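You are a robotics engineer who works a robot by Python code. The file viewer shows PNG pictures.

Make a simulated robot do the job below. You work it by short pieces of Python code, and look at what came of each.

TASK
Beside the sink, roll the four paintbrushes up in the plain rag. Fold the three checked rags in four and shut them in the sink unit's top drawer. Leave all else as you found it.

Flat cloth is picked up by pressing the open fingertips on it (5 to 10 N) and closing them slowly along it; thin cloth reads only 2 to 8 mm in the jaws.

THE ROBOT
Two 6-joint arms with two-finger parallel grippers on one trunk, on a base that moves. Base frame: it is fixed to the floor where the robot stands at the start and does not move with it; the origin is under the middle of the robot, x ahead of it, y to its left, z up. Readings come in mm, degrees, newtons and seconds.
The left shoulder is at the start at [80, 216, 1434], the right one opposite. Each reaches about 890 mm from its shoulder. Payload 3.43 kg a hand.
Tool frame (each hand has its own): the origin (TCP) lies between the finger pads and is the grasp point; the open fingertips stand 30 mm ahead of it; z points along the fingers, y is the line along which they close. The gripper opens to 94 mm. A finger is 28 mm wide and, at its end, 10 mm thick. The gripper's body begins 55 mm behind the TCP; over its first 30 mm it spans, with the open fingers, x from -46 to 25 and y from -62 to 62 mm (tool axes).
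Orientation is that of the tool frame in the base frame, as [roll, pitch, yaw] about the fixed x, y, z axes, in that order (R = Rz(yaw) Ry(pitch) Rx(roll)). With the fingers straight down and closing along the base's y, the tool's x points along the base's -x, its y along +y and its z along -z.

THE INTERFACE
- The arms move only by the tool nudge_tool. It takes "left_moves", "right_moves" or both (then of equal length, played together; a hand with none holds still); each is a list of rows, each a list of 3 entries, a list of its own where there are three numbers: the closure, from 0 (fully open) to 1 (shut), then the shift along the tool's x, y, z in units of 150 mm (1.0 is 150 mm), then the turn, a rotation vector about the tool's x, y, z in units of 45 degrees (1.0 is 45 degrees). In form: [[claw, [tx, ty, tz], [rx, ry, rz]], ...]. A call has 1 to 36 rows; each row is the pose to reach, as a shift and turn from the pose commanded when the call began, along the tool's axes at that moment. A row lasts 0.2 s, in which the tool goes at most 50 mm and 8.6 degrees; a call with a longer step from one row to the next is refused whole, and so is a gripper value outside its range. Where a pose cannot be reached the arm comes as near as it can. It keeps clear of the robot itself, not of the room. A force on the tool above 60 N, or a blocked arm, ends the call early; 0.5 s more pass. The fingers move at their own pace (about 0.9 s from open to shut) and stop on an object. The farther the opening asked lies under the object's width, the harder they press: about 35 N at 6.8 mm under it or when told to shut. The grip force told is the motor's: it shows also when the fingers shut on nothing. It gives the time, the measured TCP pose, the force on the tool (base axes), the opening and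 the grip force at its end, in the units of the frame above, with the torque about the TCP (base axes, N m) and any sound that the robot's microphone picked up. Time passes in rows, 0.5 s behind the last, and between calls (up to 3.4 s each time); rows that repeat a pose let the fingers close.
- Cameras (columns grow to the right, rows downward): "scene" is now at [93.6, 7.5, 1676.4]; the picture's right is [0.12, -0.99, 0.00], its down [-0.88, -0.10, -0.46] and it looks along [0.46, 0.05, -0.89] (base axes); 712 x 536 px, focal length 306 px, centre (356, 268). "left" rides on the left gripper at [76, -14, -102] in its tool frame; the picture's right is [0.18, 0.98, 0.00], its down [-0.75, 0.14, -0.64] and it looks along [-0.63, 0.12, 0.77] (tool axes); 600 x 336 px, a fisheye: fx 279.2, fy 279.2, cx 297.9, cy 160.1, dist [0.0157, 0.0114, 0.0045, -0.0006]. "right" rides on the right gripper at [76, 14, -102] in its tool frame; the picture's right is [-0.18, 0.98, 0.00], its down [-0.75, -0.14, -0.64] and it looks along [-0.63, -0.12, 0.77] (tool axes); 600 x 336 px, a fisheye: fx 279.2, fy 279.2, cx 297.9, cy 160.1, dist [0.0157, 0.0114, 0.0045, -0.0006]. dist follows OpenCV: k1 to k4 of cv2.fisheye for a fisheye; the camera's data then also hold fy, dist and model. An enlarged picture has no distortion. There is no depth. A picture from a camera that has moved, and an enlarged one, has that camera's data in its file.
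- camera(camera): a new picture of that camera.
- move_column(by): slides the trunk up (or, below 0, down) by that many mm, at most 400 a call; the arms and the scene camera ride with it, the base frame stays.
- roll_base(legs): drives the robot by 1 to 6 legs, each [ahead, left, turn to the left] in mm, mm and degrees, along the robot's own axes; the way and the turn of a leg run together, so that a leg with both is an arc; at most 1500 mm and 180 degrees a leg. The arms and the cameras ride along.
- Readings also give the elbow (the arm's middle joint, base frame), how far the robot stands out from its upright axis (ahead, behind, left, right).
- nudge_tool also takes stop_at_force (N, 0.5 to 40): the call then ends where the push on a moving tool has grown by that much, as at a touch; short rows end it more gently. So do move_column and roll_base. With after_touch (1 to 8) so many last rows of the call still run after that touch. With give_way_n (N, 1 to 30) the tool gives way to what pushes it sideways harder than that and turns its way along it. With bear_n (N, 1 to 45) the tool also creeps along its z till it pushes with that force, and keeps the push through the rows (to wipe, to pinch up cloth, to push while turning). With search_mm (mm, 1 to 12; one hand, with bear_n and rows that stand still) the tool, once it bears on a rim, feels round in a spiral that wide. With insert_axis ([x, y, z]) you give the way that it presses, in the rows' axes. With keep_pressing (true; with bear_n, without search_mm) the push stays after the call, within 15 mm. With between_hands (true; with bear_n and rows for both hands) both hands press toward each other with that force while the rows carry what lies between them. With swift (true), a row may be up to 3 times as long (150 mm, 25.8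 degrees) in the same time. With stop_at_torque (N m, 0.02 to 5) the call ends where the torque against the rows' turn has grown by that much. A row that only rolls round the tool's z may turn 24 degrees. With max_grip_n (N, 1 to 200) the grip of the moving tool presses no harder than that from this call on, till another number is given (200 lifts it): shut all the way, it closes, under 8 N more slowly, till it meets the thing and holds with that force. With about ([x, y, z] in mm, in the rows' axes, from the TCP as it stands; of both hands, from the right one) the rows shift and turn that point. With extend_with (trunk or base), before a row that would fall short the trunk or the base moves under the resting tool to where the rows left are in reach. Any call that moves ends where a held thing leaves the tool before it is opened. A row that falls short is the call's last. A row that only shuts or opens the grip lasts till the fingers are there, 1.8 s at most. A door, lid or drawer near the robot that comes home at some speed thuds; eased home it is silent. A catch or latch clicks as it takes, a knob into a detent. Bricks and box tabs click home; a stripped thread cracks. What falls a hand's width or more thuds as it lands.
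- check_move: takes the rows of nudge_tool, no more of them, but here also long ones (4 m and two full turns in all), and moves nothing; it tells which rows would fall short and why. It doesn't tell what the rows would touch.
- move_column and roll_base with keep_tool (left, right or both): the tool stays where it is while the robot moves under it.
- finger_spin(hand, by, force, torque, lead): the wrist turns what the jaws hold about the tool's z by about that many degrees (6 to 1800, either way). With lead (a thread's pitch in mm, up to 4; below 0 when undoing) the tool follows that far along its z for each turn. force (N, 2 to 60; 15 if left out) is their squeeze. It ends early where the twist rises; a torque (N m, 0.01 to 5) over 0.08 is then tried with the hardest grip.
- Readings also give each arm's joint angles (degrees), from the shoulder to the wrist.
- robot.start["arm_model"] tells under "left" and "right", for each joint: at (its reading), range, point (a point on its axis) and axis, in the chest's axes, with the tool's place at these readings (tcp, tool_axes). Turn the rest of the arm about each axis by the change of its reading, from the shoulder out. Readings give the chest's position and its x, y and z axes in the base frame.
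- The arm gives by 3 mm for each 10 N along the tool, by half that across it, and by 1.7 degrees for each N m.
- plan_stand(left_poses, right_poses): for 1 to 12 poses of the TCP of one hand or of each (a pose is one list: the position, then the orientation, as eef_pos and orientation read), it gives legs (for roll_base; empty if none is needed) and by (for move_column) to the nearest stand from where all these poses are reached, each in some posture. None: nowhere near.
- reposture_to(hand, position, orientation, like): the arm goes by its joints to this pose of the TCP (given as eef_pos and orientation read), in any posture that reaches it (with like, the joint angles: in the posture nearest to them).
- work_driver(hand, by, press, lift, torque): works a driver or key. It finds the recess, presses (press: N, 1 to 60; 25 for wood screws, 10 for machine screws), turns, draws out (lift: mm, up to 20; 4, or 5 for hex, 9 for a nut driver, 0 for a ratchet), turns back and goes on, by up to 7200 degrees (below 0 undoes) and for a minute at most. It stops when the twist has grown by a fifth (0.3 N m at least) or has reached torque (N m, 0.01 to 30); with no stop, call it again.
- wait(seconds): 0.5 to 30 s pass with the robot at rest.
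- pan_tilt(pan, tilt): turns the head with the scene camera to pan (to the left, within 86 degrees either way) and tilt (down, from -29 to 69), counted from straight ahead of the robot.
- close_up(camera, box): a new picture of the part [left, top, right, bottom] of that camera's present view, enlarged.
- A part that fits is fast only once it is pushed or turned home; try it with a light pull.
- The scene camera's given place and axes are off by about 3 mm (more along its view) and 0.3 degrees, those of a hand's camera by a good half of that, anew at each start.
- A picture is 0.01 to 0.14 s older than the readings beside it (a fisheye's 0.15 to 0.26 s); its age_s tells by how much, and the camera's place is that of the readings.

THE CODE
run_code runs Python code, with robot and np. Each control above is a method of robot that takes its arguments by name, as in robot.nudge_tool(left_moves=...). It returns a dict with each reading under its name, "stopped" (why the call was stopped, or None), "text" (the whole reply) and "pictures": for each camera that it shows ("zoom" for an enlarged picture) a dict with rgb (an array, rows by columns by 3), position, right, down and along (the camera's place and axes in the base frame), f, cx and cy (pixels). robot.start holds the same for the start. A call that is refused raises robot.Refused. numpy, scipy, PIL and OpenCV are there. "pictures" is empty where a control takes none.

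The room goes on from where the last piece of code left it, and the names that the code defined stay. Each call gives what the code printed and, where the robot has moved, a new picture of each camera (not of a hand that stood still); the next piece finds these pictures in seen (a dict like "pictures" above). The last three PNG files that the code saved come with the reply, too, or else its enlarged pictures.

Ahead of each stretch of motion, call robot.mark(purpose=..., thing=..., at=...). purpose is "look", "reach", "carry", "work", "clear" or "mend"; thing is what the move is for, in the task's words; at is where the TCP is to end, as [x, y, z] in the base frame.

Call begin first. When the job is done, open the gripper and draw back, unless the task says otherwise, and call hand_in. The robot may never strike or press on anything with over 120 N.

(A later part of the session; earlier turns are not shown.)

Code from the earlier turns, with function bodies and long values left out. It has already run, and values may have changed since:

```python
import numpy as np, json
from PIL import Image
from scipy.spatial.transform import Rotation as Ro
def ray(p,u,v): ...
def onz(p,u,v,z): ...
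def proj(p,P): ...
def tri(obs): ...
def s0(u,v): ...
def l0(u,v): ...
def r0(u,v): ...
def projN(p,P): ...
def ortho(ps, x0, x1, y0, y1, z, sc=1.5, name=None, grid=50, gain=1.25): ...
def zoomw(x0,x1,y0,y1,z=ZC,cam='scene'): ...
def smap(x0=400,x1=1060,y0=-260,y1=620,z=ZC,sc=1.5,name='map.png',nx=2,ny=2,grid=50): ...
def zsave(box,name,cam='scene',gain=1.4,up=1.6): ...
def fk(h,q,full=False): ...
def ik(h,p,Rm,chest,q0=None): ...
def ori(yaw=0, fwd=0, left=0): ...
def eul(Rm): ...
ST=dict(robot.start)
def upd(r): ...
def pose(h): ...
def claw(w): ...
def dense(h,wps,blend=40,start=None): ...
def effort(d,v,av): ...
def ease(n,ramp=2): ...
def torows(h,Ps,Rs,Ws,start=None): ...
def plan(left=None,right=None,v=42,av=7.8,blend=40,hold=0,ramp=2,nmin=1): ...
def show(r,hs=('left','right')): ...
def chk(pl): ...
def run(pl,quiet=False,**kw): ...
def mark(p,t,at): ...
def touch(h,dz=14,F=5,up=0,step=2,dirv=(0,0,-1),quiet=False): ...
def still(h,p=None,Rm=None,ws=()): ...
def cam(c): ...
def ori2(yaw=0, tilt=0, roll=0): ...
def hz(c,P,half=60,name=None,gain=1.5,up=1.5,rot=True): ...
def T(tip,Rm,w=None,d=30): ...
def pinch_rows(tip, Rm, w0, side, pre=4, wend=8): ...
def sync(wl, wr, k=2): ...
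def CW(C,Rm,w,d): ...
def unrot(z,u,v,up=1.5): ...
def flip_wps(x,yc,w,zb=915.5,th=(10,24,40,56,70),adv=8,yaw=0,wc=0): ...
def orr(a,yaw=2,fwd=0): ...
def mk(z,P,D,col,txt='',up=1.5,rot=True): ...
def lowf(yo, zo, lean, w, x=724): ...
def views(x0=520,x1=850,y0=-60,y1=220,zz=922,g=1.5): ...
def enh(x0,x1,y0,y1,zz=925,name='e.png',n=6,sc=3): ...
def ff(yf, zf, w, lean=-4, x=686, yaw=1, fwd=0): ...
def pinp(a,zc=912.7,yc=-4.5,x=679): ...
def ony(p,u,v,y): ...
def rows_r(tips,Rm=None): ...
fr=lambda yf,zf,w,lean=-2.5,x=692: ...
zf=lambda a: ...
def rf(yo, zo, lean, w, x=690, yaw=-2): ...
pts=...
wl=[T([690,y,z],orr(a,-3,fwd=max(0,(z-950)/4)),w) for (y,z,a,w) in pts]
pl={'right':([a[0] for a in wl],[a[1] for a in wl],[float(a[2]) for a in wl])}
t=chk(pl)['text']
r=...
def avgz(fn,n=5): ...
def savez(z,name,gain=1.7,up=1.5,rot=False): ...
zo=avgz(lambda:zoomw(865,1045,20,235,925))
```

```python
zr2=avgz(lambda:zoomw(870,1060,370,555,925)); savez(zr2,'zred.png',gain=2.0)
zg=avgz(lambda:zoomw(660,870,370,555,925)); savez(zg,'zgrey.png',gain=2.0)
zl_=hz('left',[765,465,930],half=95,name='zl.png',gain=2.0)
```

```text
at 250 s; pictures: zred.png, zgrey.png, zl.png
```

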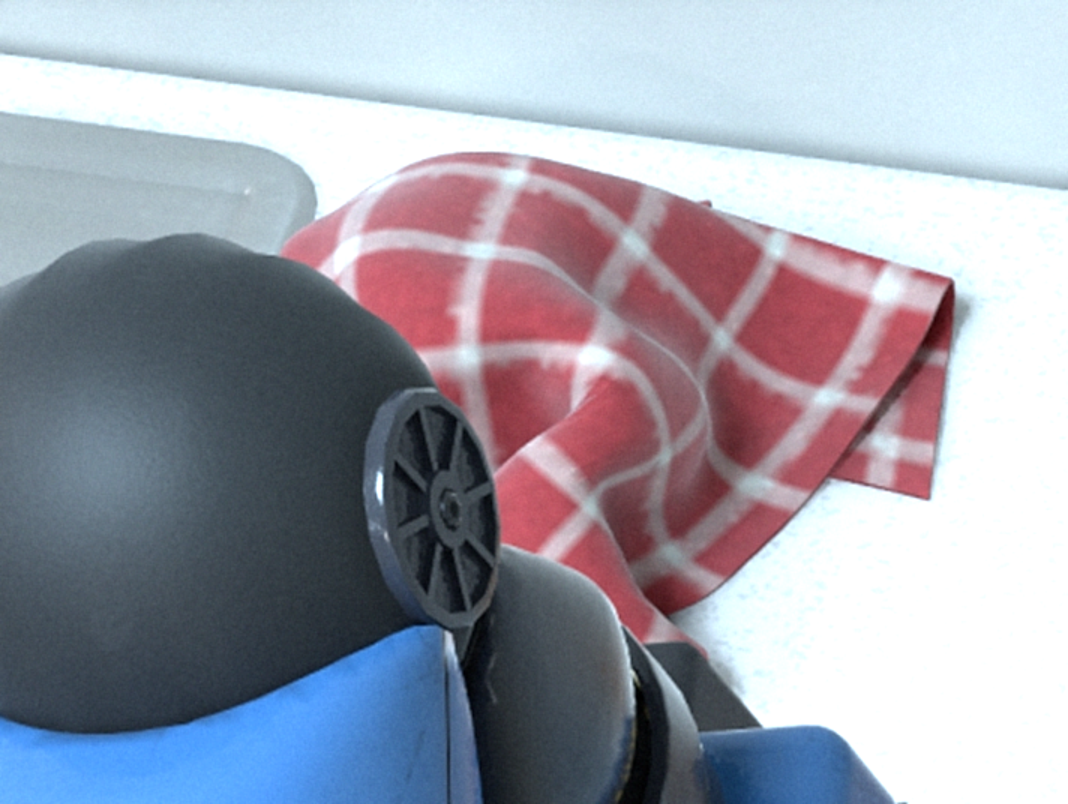

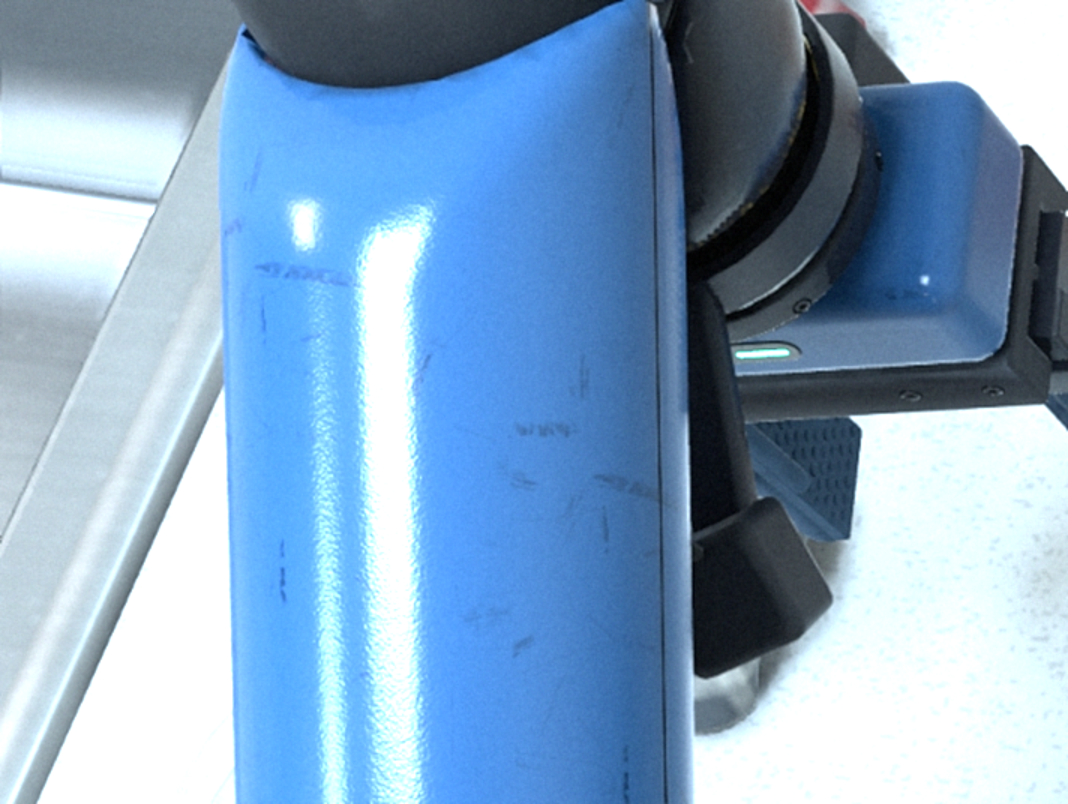

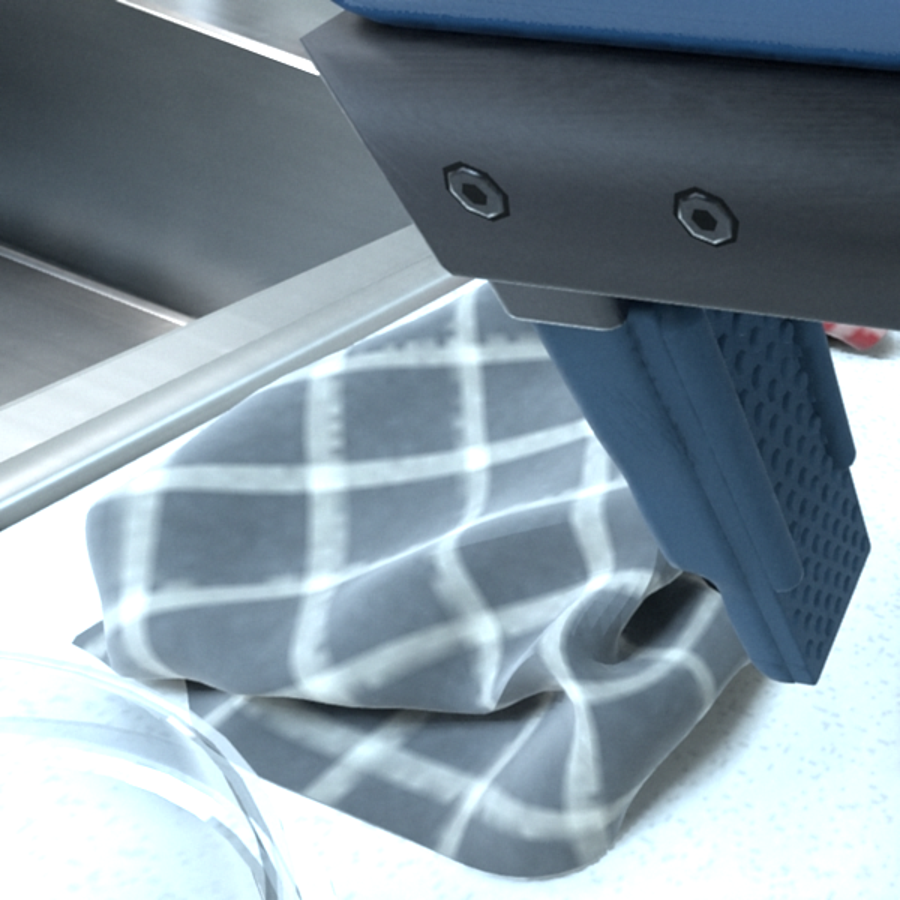

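```python
zr_=hz('right',[890,205,920],half=30,name='zr.png',gain=1.7)
zo2=avgz(lambda:zoomw(865,950,150,240,920)); savez(zo2,'zo.png')
ortho([zo],850,1050,10,250,912,4,'m.png',grid=20,gain=1.6)
```

```text
at 250 s; pictures: zr.png, zo.png, m.png
```

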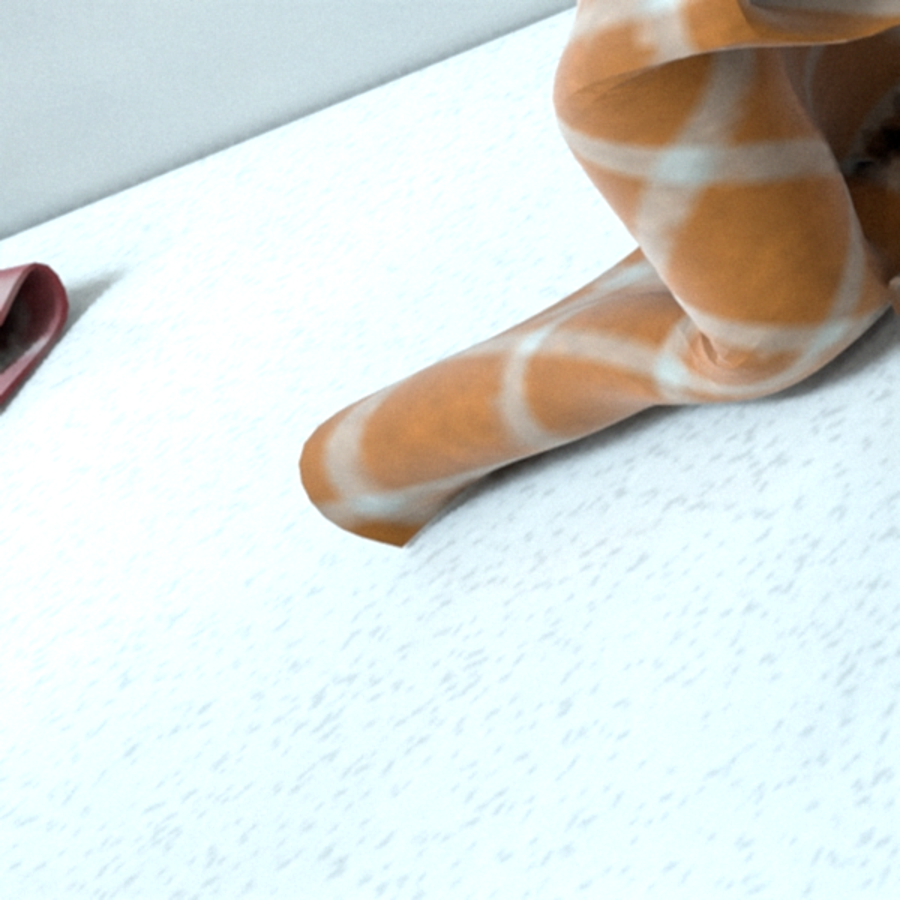

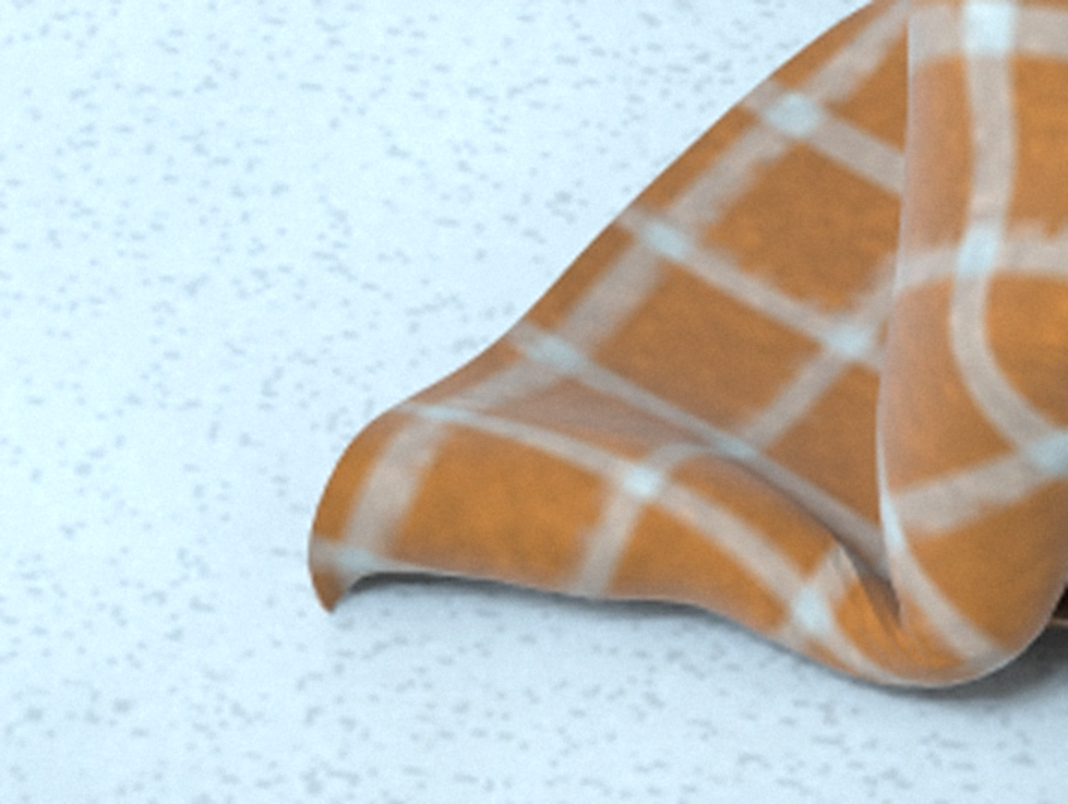

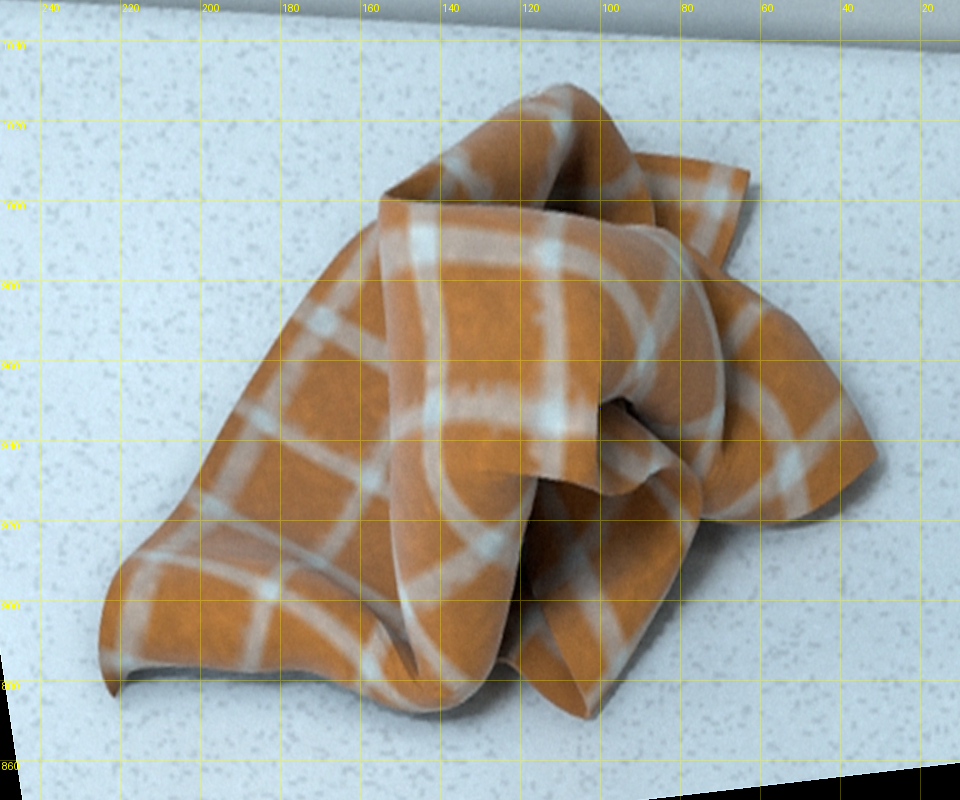

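```python
def S(z,u,v,up=1.5): return (z,u/up,v/up)
def Hh(z,u,v): return (z,)+tuple(unrot(z,u,v))
for n,a,b in(('tip',(332,611),(405,546)),('x11',(362,560),(368,505)),('x22',(645,482),(527,342)),('x32',(805,605),(672,375))):
    X,e=tri([S(zo2,*a),Hh(zr_,*b)]); print(n,np.round(X,1),e)
print(np.round(onz(zo2,332/1.5,611/1.5,910),1),np.round(onz(zr_,*unrot(zr_,405,546),910),1))
```

```text
tip [876.7 220.5 911.5] [0.7, 0.7]
x11 [876.5 216.2 922.2] [0.6, 0.6]
x22 [884.  179.4 934.1] [0.8, 0.8]
x32 [874.1 157.4 923.9] [0.3, 0.3]
[877.  220.9 910. ] [880. 224. 910.]
at 250 s; pictures: none, as the robot has not moved
```

```python
def cor(P,Rm,w,side):
    # pose from the inner tip corner P of the finger on tool side*y
    return T(np.array(P,float)-side*(w/2)*Rm[:,1],Rm,w)
RA=ori(-90,19,0)
wl=[T([790,270,990],ori(-50,18,-4),40),cor([864,208,952],RA,20,-1)]
pl=plan(left=wl,v=30,av=7.8,blend=40)
t=chk(pl)['text']; print(len(pl['left'][0]),t)
pl2=plan(left=wl+[cor([866,208,913],RA,20,-1)],v=30); print(chk(pl2)['text'])
if 'every row' in t:
    mark('reach','orange checked rag',list(cor([866,208,913],RA,20,-1)[0]))
    r=run(pl)
    zl_=hz('left',[885,205,925],half=70,name='zl.png',gain=1.7)
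    zr_=hz('right',[880,205,935],half=35,name='zr.png',gain=1.7)
```

```text
14 every row is in reach
every row is in reach
 left: p=[864. 207. 983.] z_axis=[ 32.   0. -95.] y_axis=[95. -0. 32.] F=[-0.1, -0.4, 1.8] w=19.7 g=0.1 q=[-11.  39.   0.  58.  -4. -78. -79.]
  > left joints allow a turn about the tool's z of: [90.0, -250.0]
at 253 s; pictures: scene, left, zl.png, zr.png
```

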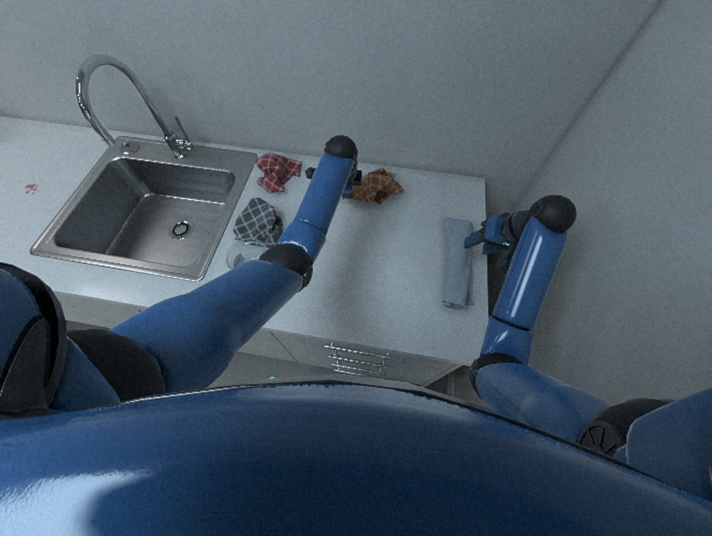

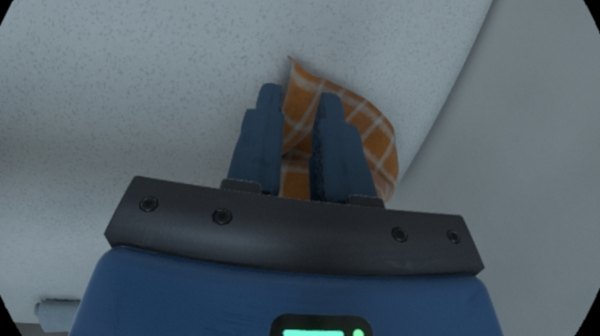

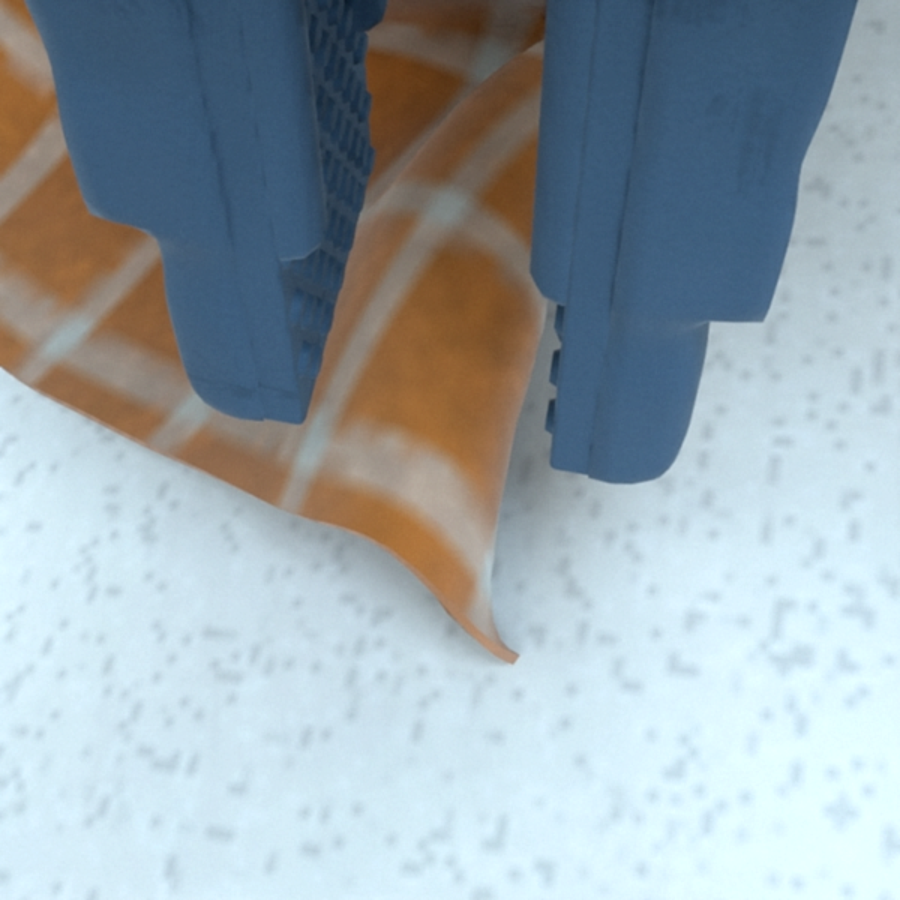

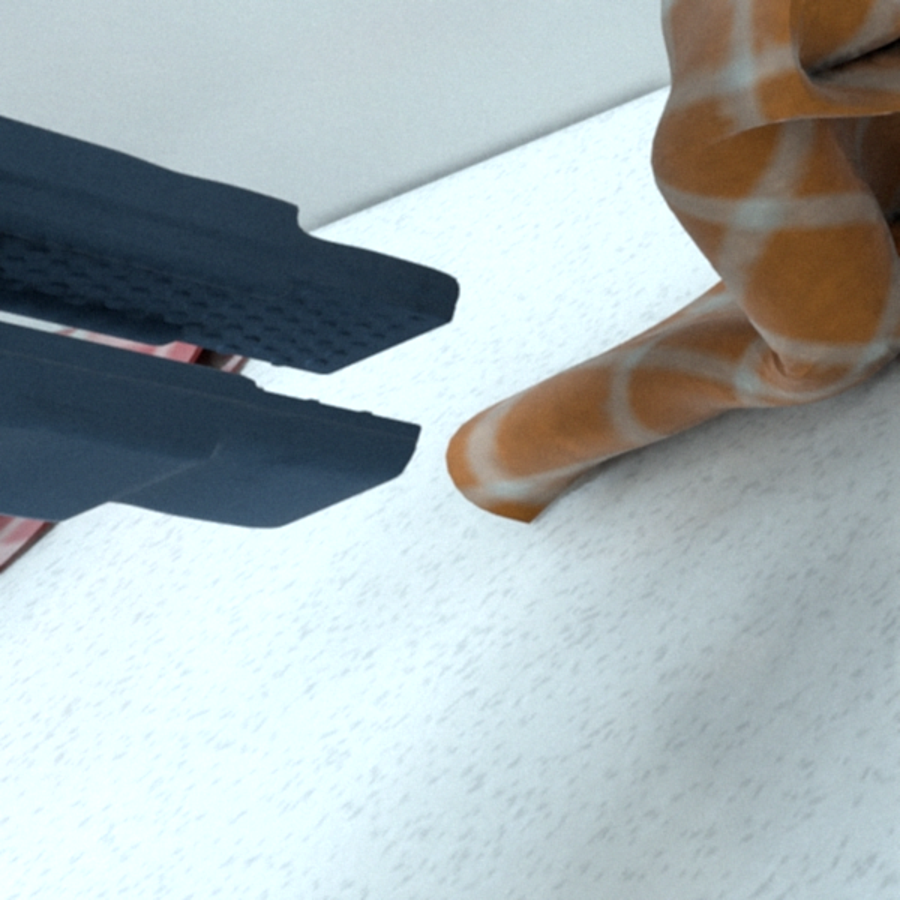

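```python
for n,a,b in(('tip',(332,611),(517,660)),('x22',(645,482),(445,205)),('x21',(435,412),(312,448)),('x11',(362,560),(487,570))):
    X,e=tri([S(zo2,*a),Hh(zl_,*b)]); print(n,np.round(X,1),e)
print(np.round(onz(zl_,*unrot(zl_,517,660),911),1))
print(np.round(tri([Hh(zr_,530,521),Hh(zl_,517,660)])[0],1))
```

```text
tip [880.5 221.6 905.5] [0.2, 0.2]
x22 [888.  179.9 929.5] [0.8, 0.8]
x21 [898.4 209.1 927.3] [0.6, 0.6]
x11 [880.8 216.9 916.7] [0.3, 0.3]
[878.3 223.7 911. ]
[878.7 223.5 911. ]
at 253 s; pictures: none, as the robot has not moved
```

```python
W=[cor([868,209.5,z],RA,20,-1) for z in(942,931,922,916,913.2)]+[cor([868,209.5,913.0],RA,w,-1) for w in(16,12,8,5)]
Ps=[a[0] for a in W]+[W[-1][0]]*2
pl={'left':(Ps,[RA]*len(Ps),[a[2] for a in W[:-1]]+[0.,0.,0.])}
r=run(pl,max_grip_n=22)
zl_=hz('left',[878,208,920],half=70,name='zl.png',gain=1.7)
zr_=hz('right',[880,205,925],half=30,name='zr.png',gain=1.7)
```

```text
left: p=[860.3 209.5 944.1] z_axis=[ 33.   0. -94.] y_axis=[94.  0. 33.] F=[1.8, -1.0, 1.5] w=2.2 g=20.6 q=[-11.  39.   0.  51.  -4. -71. -79.]
  > left joints allow a turn about the tool's z of: [90.0, -250.0]
at 256 s; pictures: scene, left, zl.png, zr.png
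```

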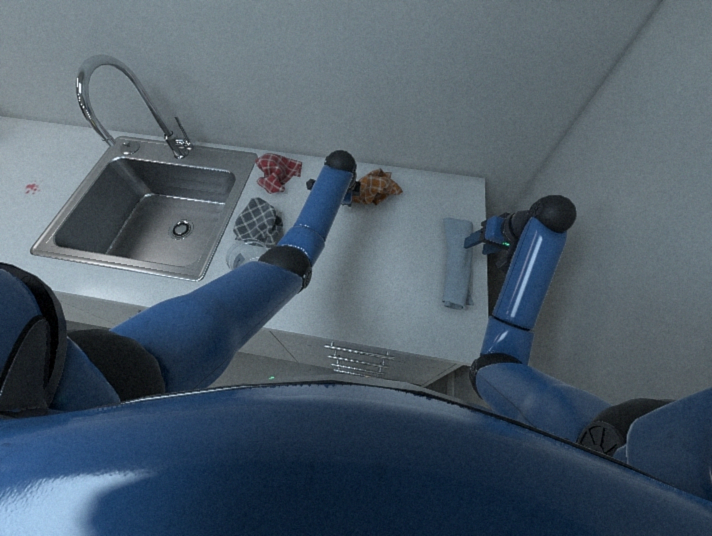

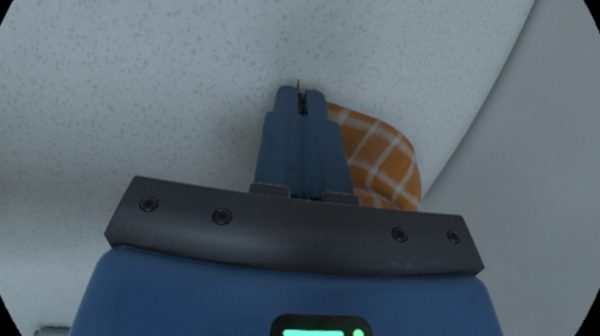

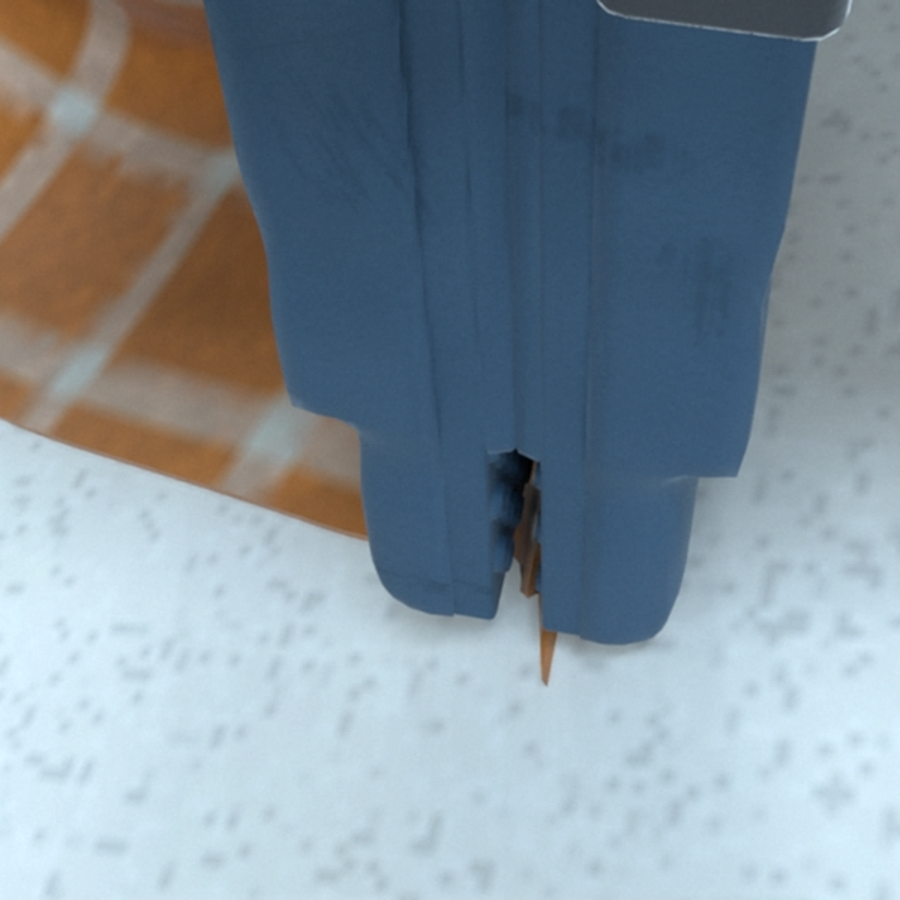

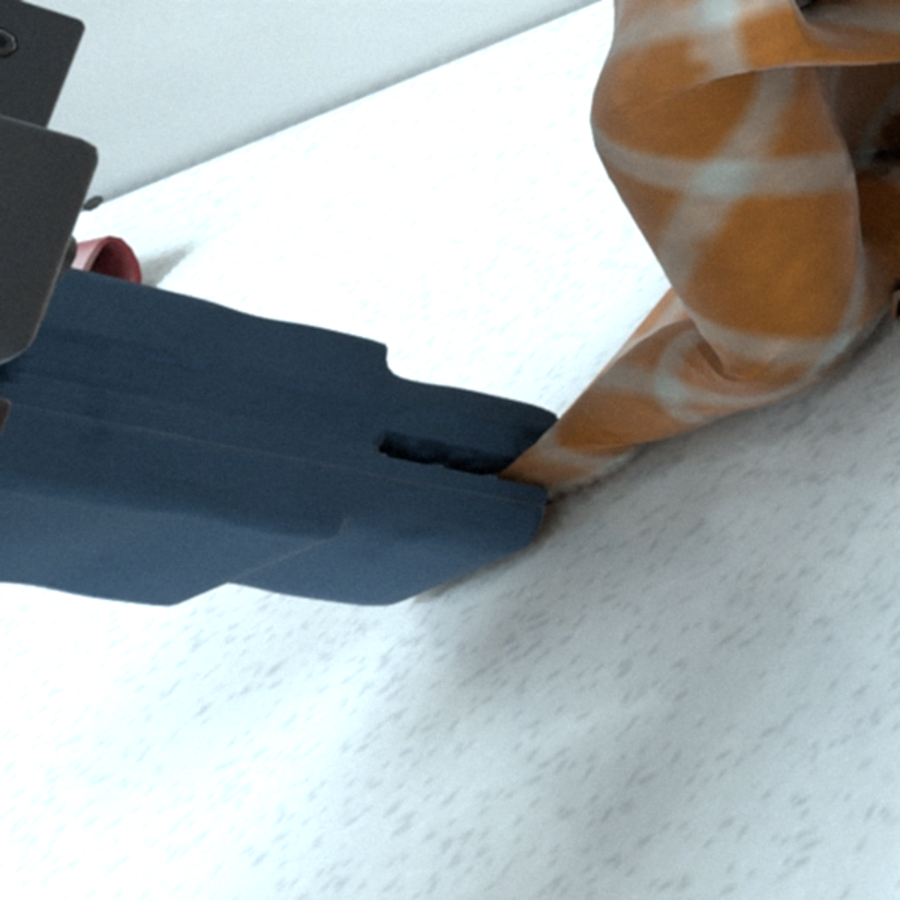

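```python
wl=[T([850,212,990],ori(-90,26,0),0),T([790,215,1150],ori(-90,45,0),0),T([735,215,1290],ori(-90,64,0),0)]
wr=[T([700,-90,1030],ori(45,8,38),44),T([705,-10,1030],ori(90,0,62),44)]
pl=plan(left=wl,right=wr,v=32,av=7.5,blend=60,hold=3)
t=chk(pl)['text']; print(len(pl['left'][0]),t)
if 'every row' in t:
    mark('carry','orange checked rag',list(wl[-1][0]))
    r=run(pl)
def sv(box,name='zs.png',gain=1.7,up=1.5):
    p=cam('scene'); x0,x1,y0,y1,z0,z1=box
    pts=np.array([proj(p,[x,y,z]) for x in(x0,x1) for y in(y0,y1) for z in(z0,z1)]); a=pts.min(0);b=pts.max(0)
    bx=[int(max(0,a[0])),int(max(0,a[1])),int(min(712,b[0])),int(min(536,b[1]))]
    z=avgz(lambda:robot.close_up(camera='scene',box=bx)['pictures']['zoom'],3); savez(z,name,gain,up); return z
zs=sv([670,800,130,300,910,1300])
zr_=hz('right',[735,215,1020],half=130,name='zr.png',gain=1.7)
```

```text
18 every row is in reach
 left: p=[ 708.3  216.2 1301.4] z_axis=[ 90.  -0. -44.] y_axis=[44.  0. 90.] F=[-0.1, -2.8, -0.4] w=2.2 g=20.9 q=[-18.  21.   0. 139. -16. -96. -84.]
 right: p=[ 705.3  -36.3 1043.3] z_axis=[  0.  88. -47.] y_axis=[-100.    0.    1.] F=[-1.3, 0.0, 0.5] w=44.2 g=0.0 q=[  12.   22.    0.   80.   64. -106.  -84.]
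  > left joints allow a turn about the tool's z of: [80.0, -250.0]
  > right joints allow a turn about the tool's z of: [250.0, -80.0]
at 261 s; pictures: scene, right, left, zs.png, zr.png
```

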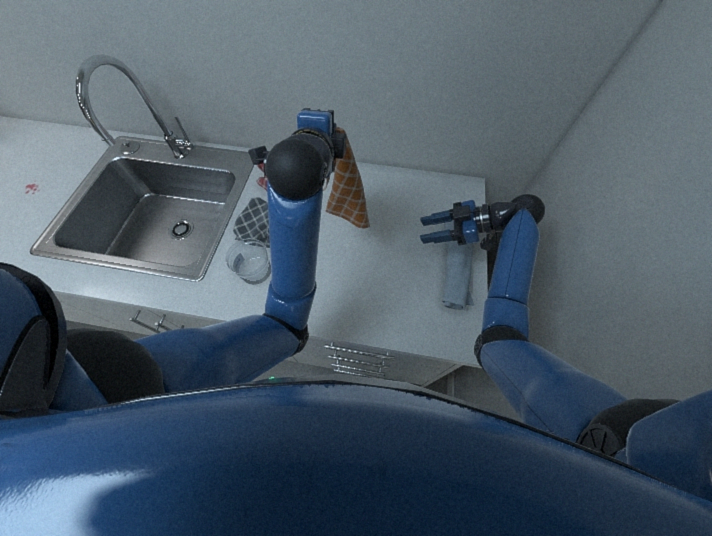

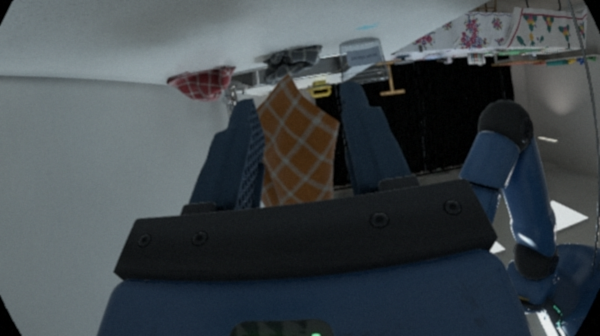

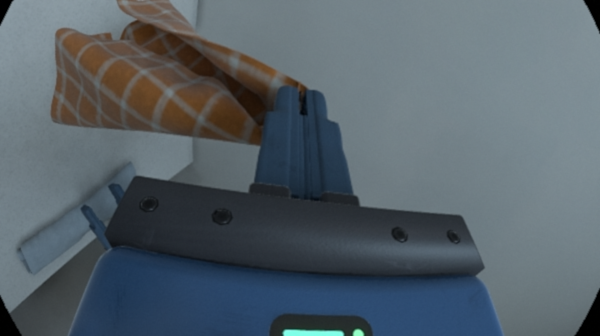

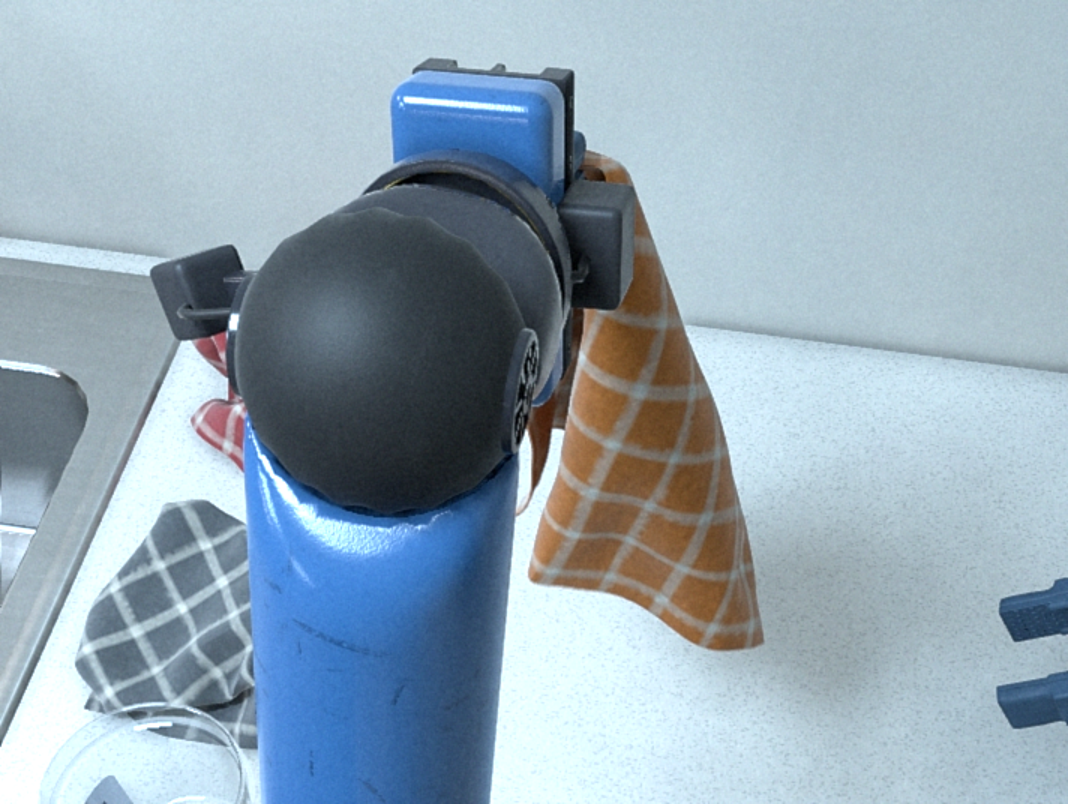

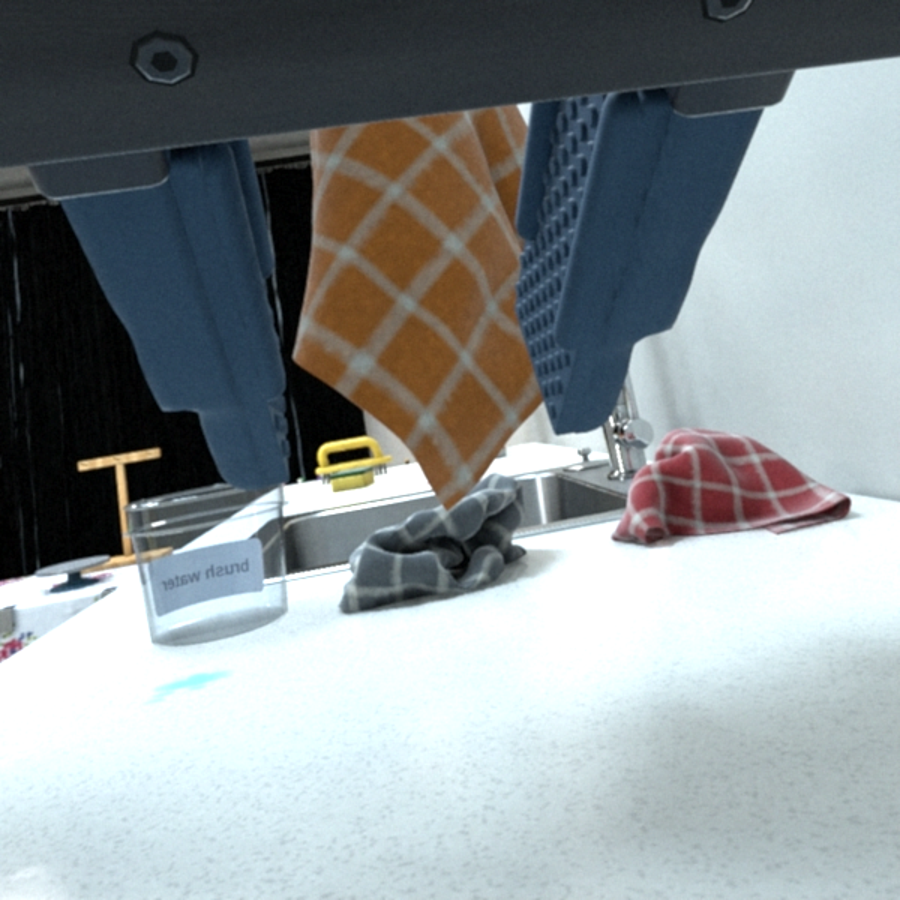

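```python
zs=sv([670,800,130,300,910,1300])
p=cam('left')
zl_=robot.close_up(camera='left',box=[30,0,310,160])['pictures']['zoom']; savez(zl_,'zl.png',1.7,1.5,True)
print(zl_['rgb'].shape, zl_['position'])
```

```text
(600, 600, 3) [ 610.5  292.4 1333.6]
at 265 s; pictures: zs.png, zl.png
```

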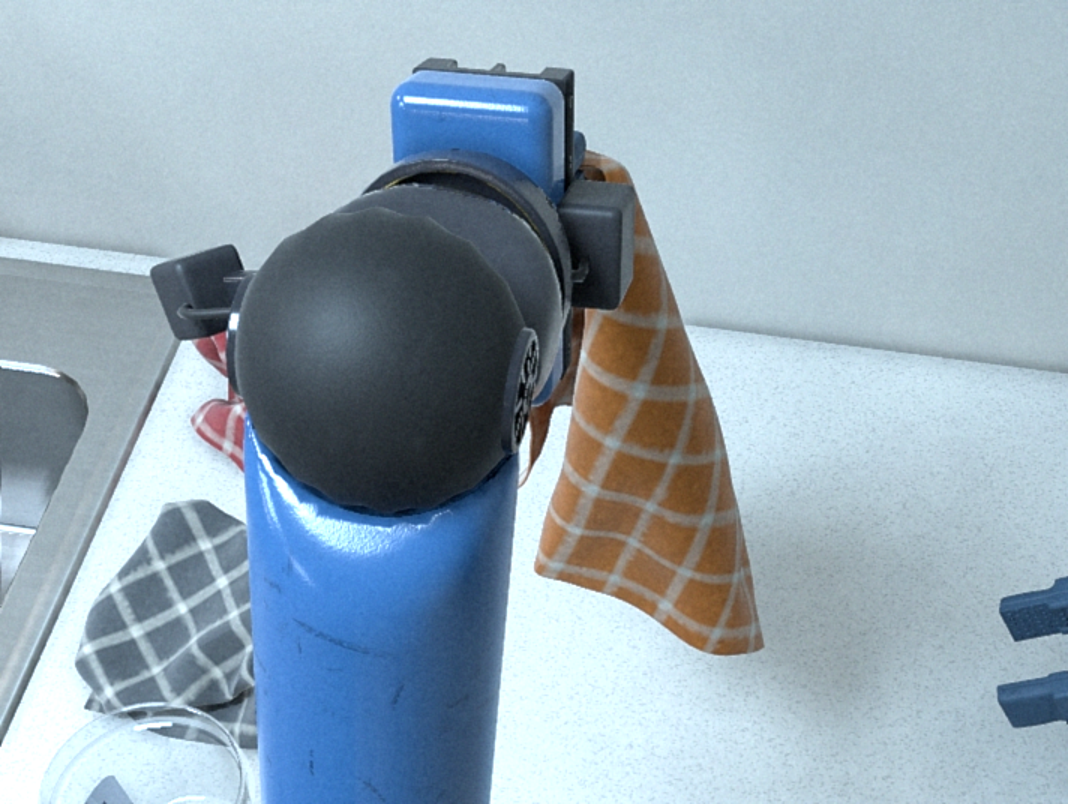

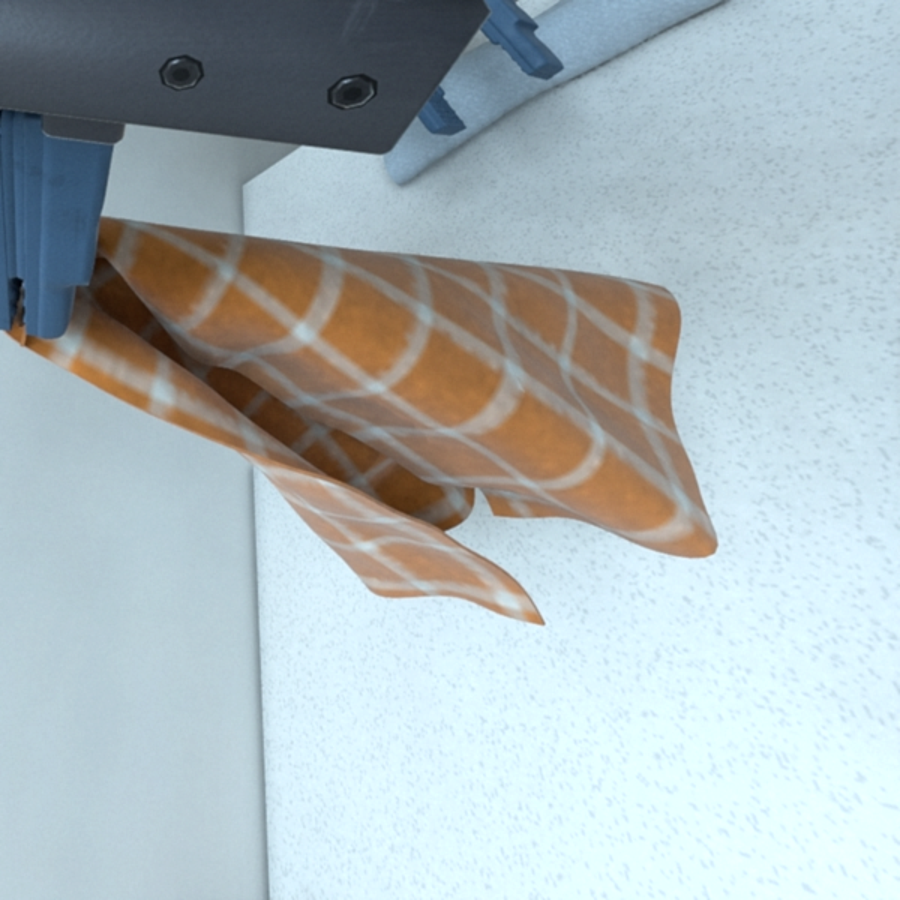

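```python
zs2=sv([690,790,210,290,1030,1120],'zs.png')
zr_=hz('right',[735,215,1020],half=130,name='zr.png',gain=1.7)
for n,obs in(('fold1',[S(zs,535,572),Hh(zl_,715,548)]),('fold2',[S(zs,725,654),Hh(zl_,678,295)]),('fold2r',[Hh(zr_,293,356),Hh(zl_,678,295)]),('C',[S(zs,763,647),Hh(zr_,447,511)]),('B',[S(zs,521,486),Hh(zl_,543,625)]),('D',[S(zs,572,404),Hh(zl_,493,515)])):
    X,e=tri(obs); print(n,np.round(X,1),e)
```

```text
fold1 [ 695.9  233.  1079. ] [0.3, 0.3]
fold2 [ 683.3  137.7 1040. ] [2.3, 2.3]
fold2r [ 678.   145.7 1051.6] [0.6, 0.6]
C [722.8 118.5 992.5] [2.4, 2.4]
B [ 753.   251.4 1072. ] [2.1, 2.1]
D [ 735.6  226.1 1135.7] [15.8, 15.8]
at 266 s; pictures: zs.png, zr.png
```

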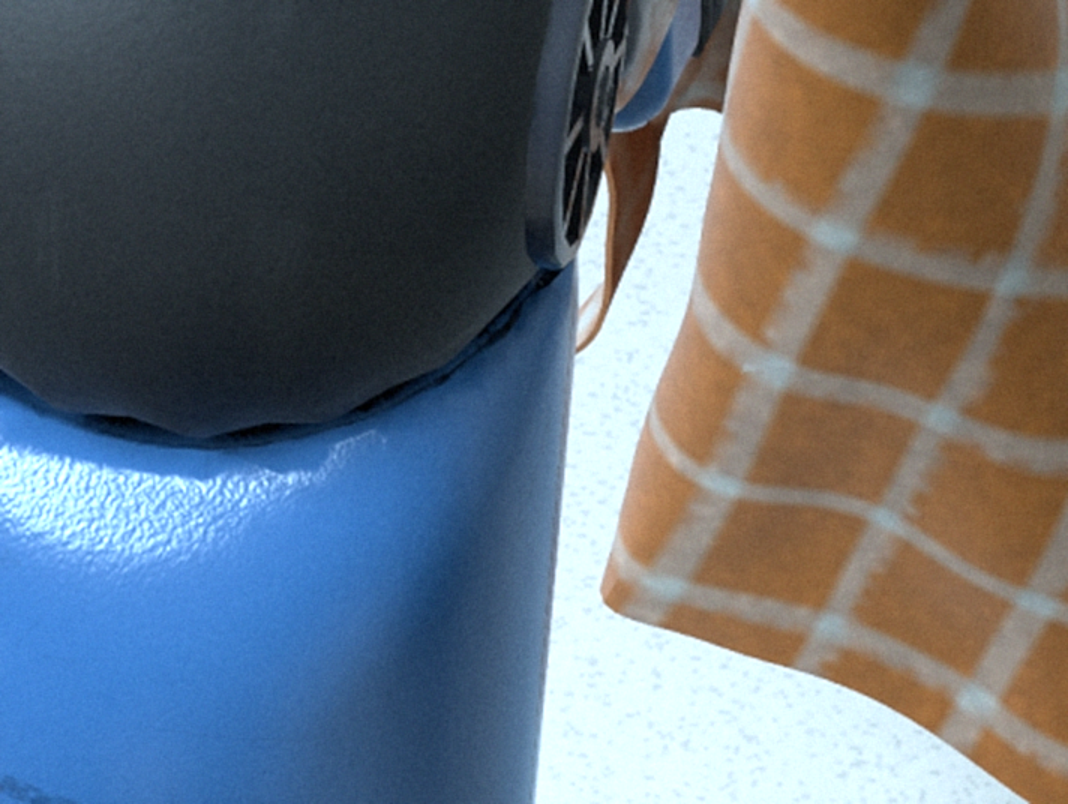

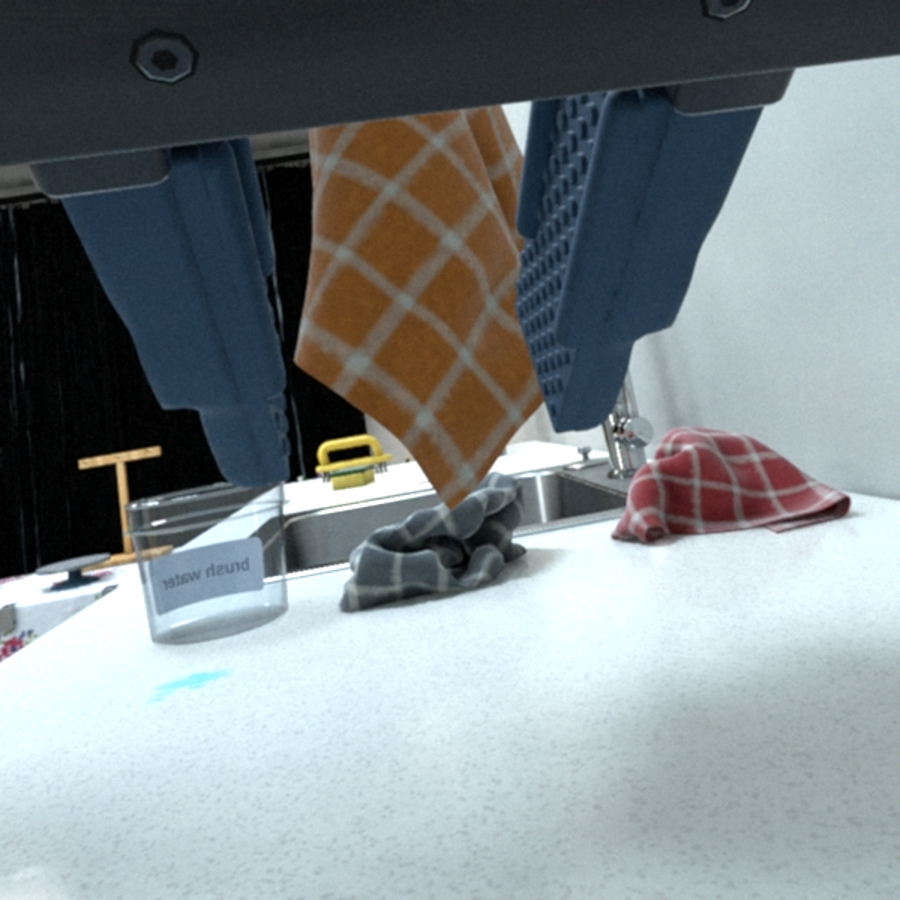

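```python
def chest(): return np.array(ST['chest position'],float)
def links(h,p,Rm,q0=None):
    q,e=ik(h,np.array(p,float),Rm,chest(),ST[h+'_joint angles'] if q0 is None else q0)
    a,B,pts=fk(h,q,True); pts=pts+chest(); a=a+chest()
    return q,e,[(pts[1],pts[3],55),(pts[3],pts[5],45),(pts[5],a-70*B[:,2],50),(a-70*B[:,2],a+30*B[:,2],22),(a+76*B[:,0]-102*B[:,2],a+70*B[:,0]-110*B[:,2],22)]
def segd(a,b,c,d):
    t=np.linspace(0,1,25)[:,None]; A=a+(b-a)*t; B=c+(d-c)*t
    return np.min(np.linalg.norm(A[:,None]-B[None],axis=2))
def clear2(L,R): return min(segd(a,b,c,d)-r1-r2 for a,b,r1 in L for c,d,r2 in R)
def Rz(a): return Ro.from_euler('z',a,degrees=True).as_matrix()
def hor(head,pitch=0,roll=0):
    # fingers level toward heading, camera below, closing level; pitch>0 dips the fingers
    return Rz(head)@ori(roll,90-pitch,0)
tipL=pose('left')[0]+30*pose('left')[1][:,2]; Brel=np.array([750,256,1072])-tipL; print(tipL,Brel)
for th in(0,15,30):
  for (x,y) in((760,140),(760,60),(800,100),(800,20)):
    tip=np.array([x,y,1300.]); Rl=Rz(th)@ori(-90,66,0); ql,el,L=links('left',T(tip,Rl)[0],Rl)
    B=tip+Rz(th)@Brel; Rr_=hor(th-20,5); out=[]
    for back in(70,-22):
        qr,er,R_=links('right',T(B-back*Rr_[:,2]+[0,0,12],Rr_)[0],Rr_,[-60,10,0,110,60,-60,0]); out.append((np.round(qr).astype(int).tolist(),round(er),round(clear2(L,R_))))
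    print(th,(x,y),np.round(ql).astype(int).tolist(),round(el),out)
```

```text
[ 735.3  216.1 1288.2] [  14.7   39.9 -216.2]
0 (760, 140) [-29, 26, 0, 129, -26, -92, -78] 0 [([-57, 20, 0, 80, -83, -78, 79], 0, -56), ([-47, 25, 0, 71, -82, -68, 82], 0, 7)]
0 (760, 60) [-39, 30, 0, 120, -35, -90, -72] 0 [([-51, 9, 0, 95, -80, -73, 74], 0, -37), ([-40, 15, 0, 85, -79, -62, 75], 0, 25)]
0 (800, 100) [-31, 31, 0, 118, -28, -87, -74] 0 [([-50, 18, 0, 82, -81, -72, 77], 0, -35), ([-40, 25, 0, 70, -81, -61, 81], 0, 22)]
0 (800, 20) [-40, 36, 0, 107, -36, -85, -68] 0 [([-43, 9, 0, 95, -78, -65, 72], 0, -11), ([-33, 17, 0, 83, -77, -55, 74], 0, 42)]
15 (760, 140) [-35, 29, 0, 122, -45, -94, -68] 0 [([-55, 7, 0, 97, -76, -62, 71], 0, -55), ([-45, 16, 0, 84, -75, -52, 73], 0, 5)]
15 (760, 60) [-44, 34, 0, 111, -52, -94, -61] 0 [([-47, -2, 0, 108, -72, -55, 67], 0, -31), ([-36, 7, 0, 96, -69, -45, 66], 0, 27)]
15 (800, 100) [-37, 35, 0, 110, -46, -90, -63] 0 [([-46, 6, 0, 98, -73, -55, 68], 0, -25), ([-37, 16, 0, 83, -73, -45, 71], 0, 25)]
15 (800, 20) [-44, 41, 0, 97, -52, -89, -55] 0 [([-37, -2, 0, 108, -67, -47, 62], 0, 5), ([-29, 9, 0, 93, -64, -38, 62], 0, 50)]
30 (760, 140) [-39, 34, 0, 111, -60, -99, -58] 0 [([-48, -3, 0, 109, -64, -43, 60], 0, -40), ([-40, 9, 0, 94, -61, -34, 59], 0, 13)]
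30 (760, 60) [-46, 40, 0, 98, -64, -99, -49] 0 [([-37, -12, 0, 117, -54, -34, 51], 0, 0), ([-30, 1, 0, 103, -47, -28, 46], 0, 41)]
30 (800, 100) [-40, 40, 0, 98, -60, -96, -51] 0 [([-38, -3, 0, 109, -55, -35, 52], 0, -2), ([-32, 10, 0, 92, -53, -28, 52], 0, 39)]
30 (800, 20) [-46, 47, 0, 83, -63, -96, -42] 0 [([-26, -9, 0, 115, -37, -26, 36], 0, 42), ([-22, 4, 0, 99, -33, -22, 32], 0, 73)]
at 266 s; pictures: none, as the robot has not moved
```

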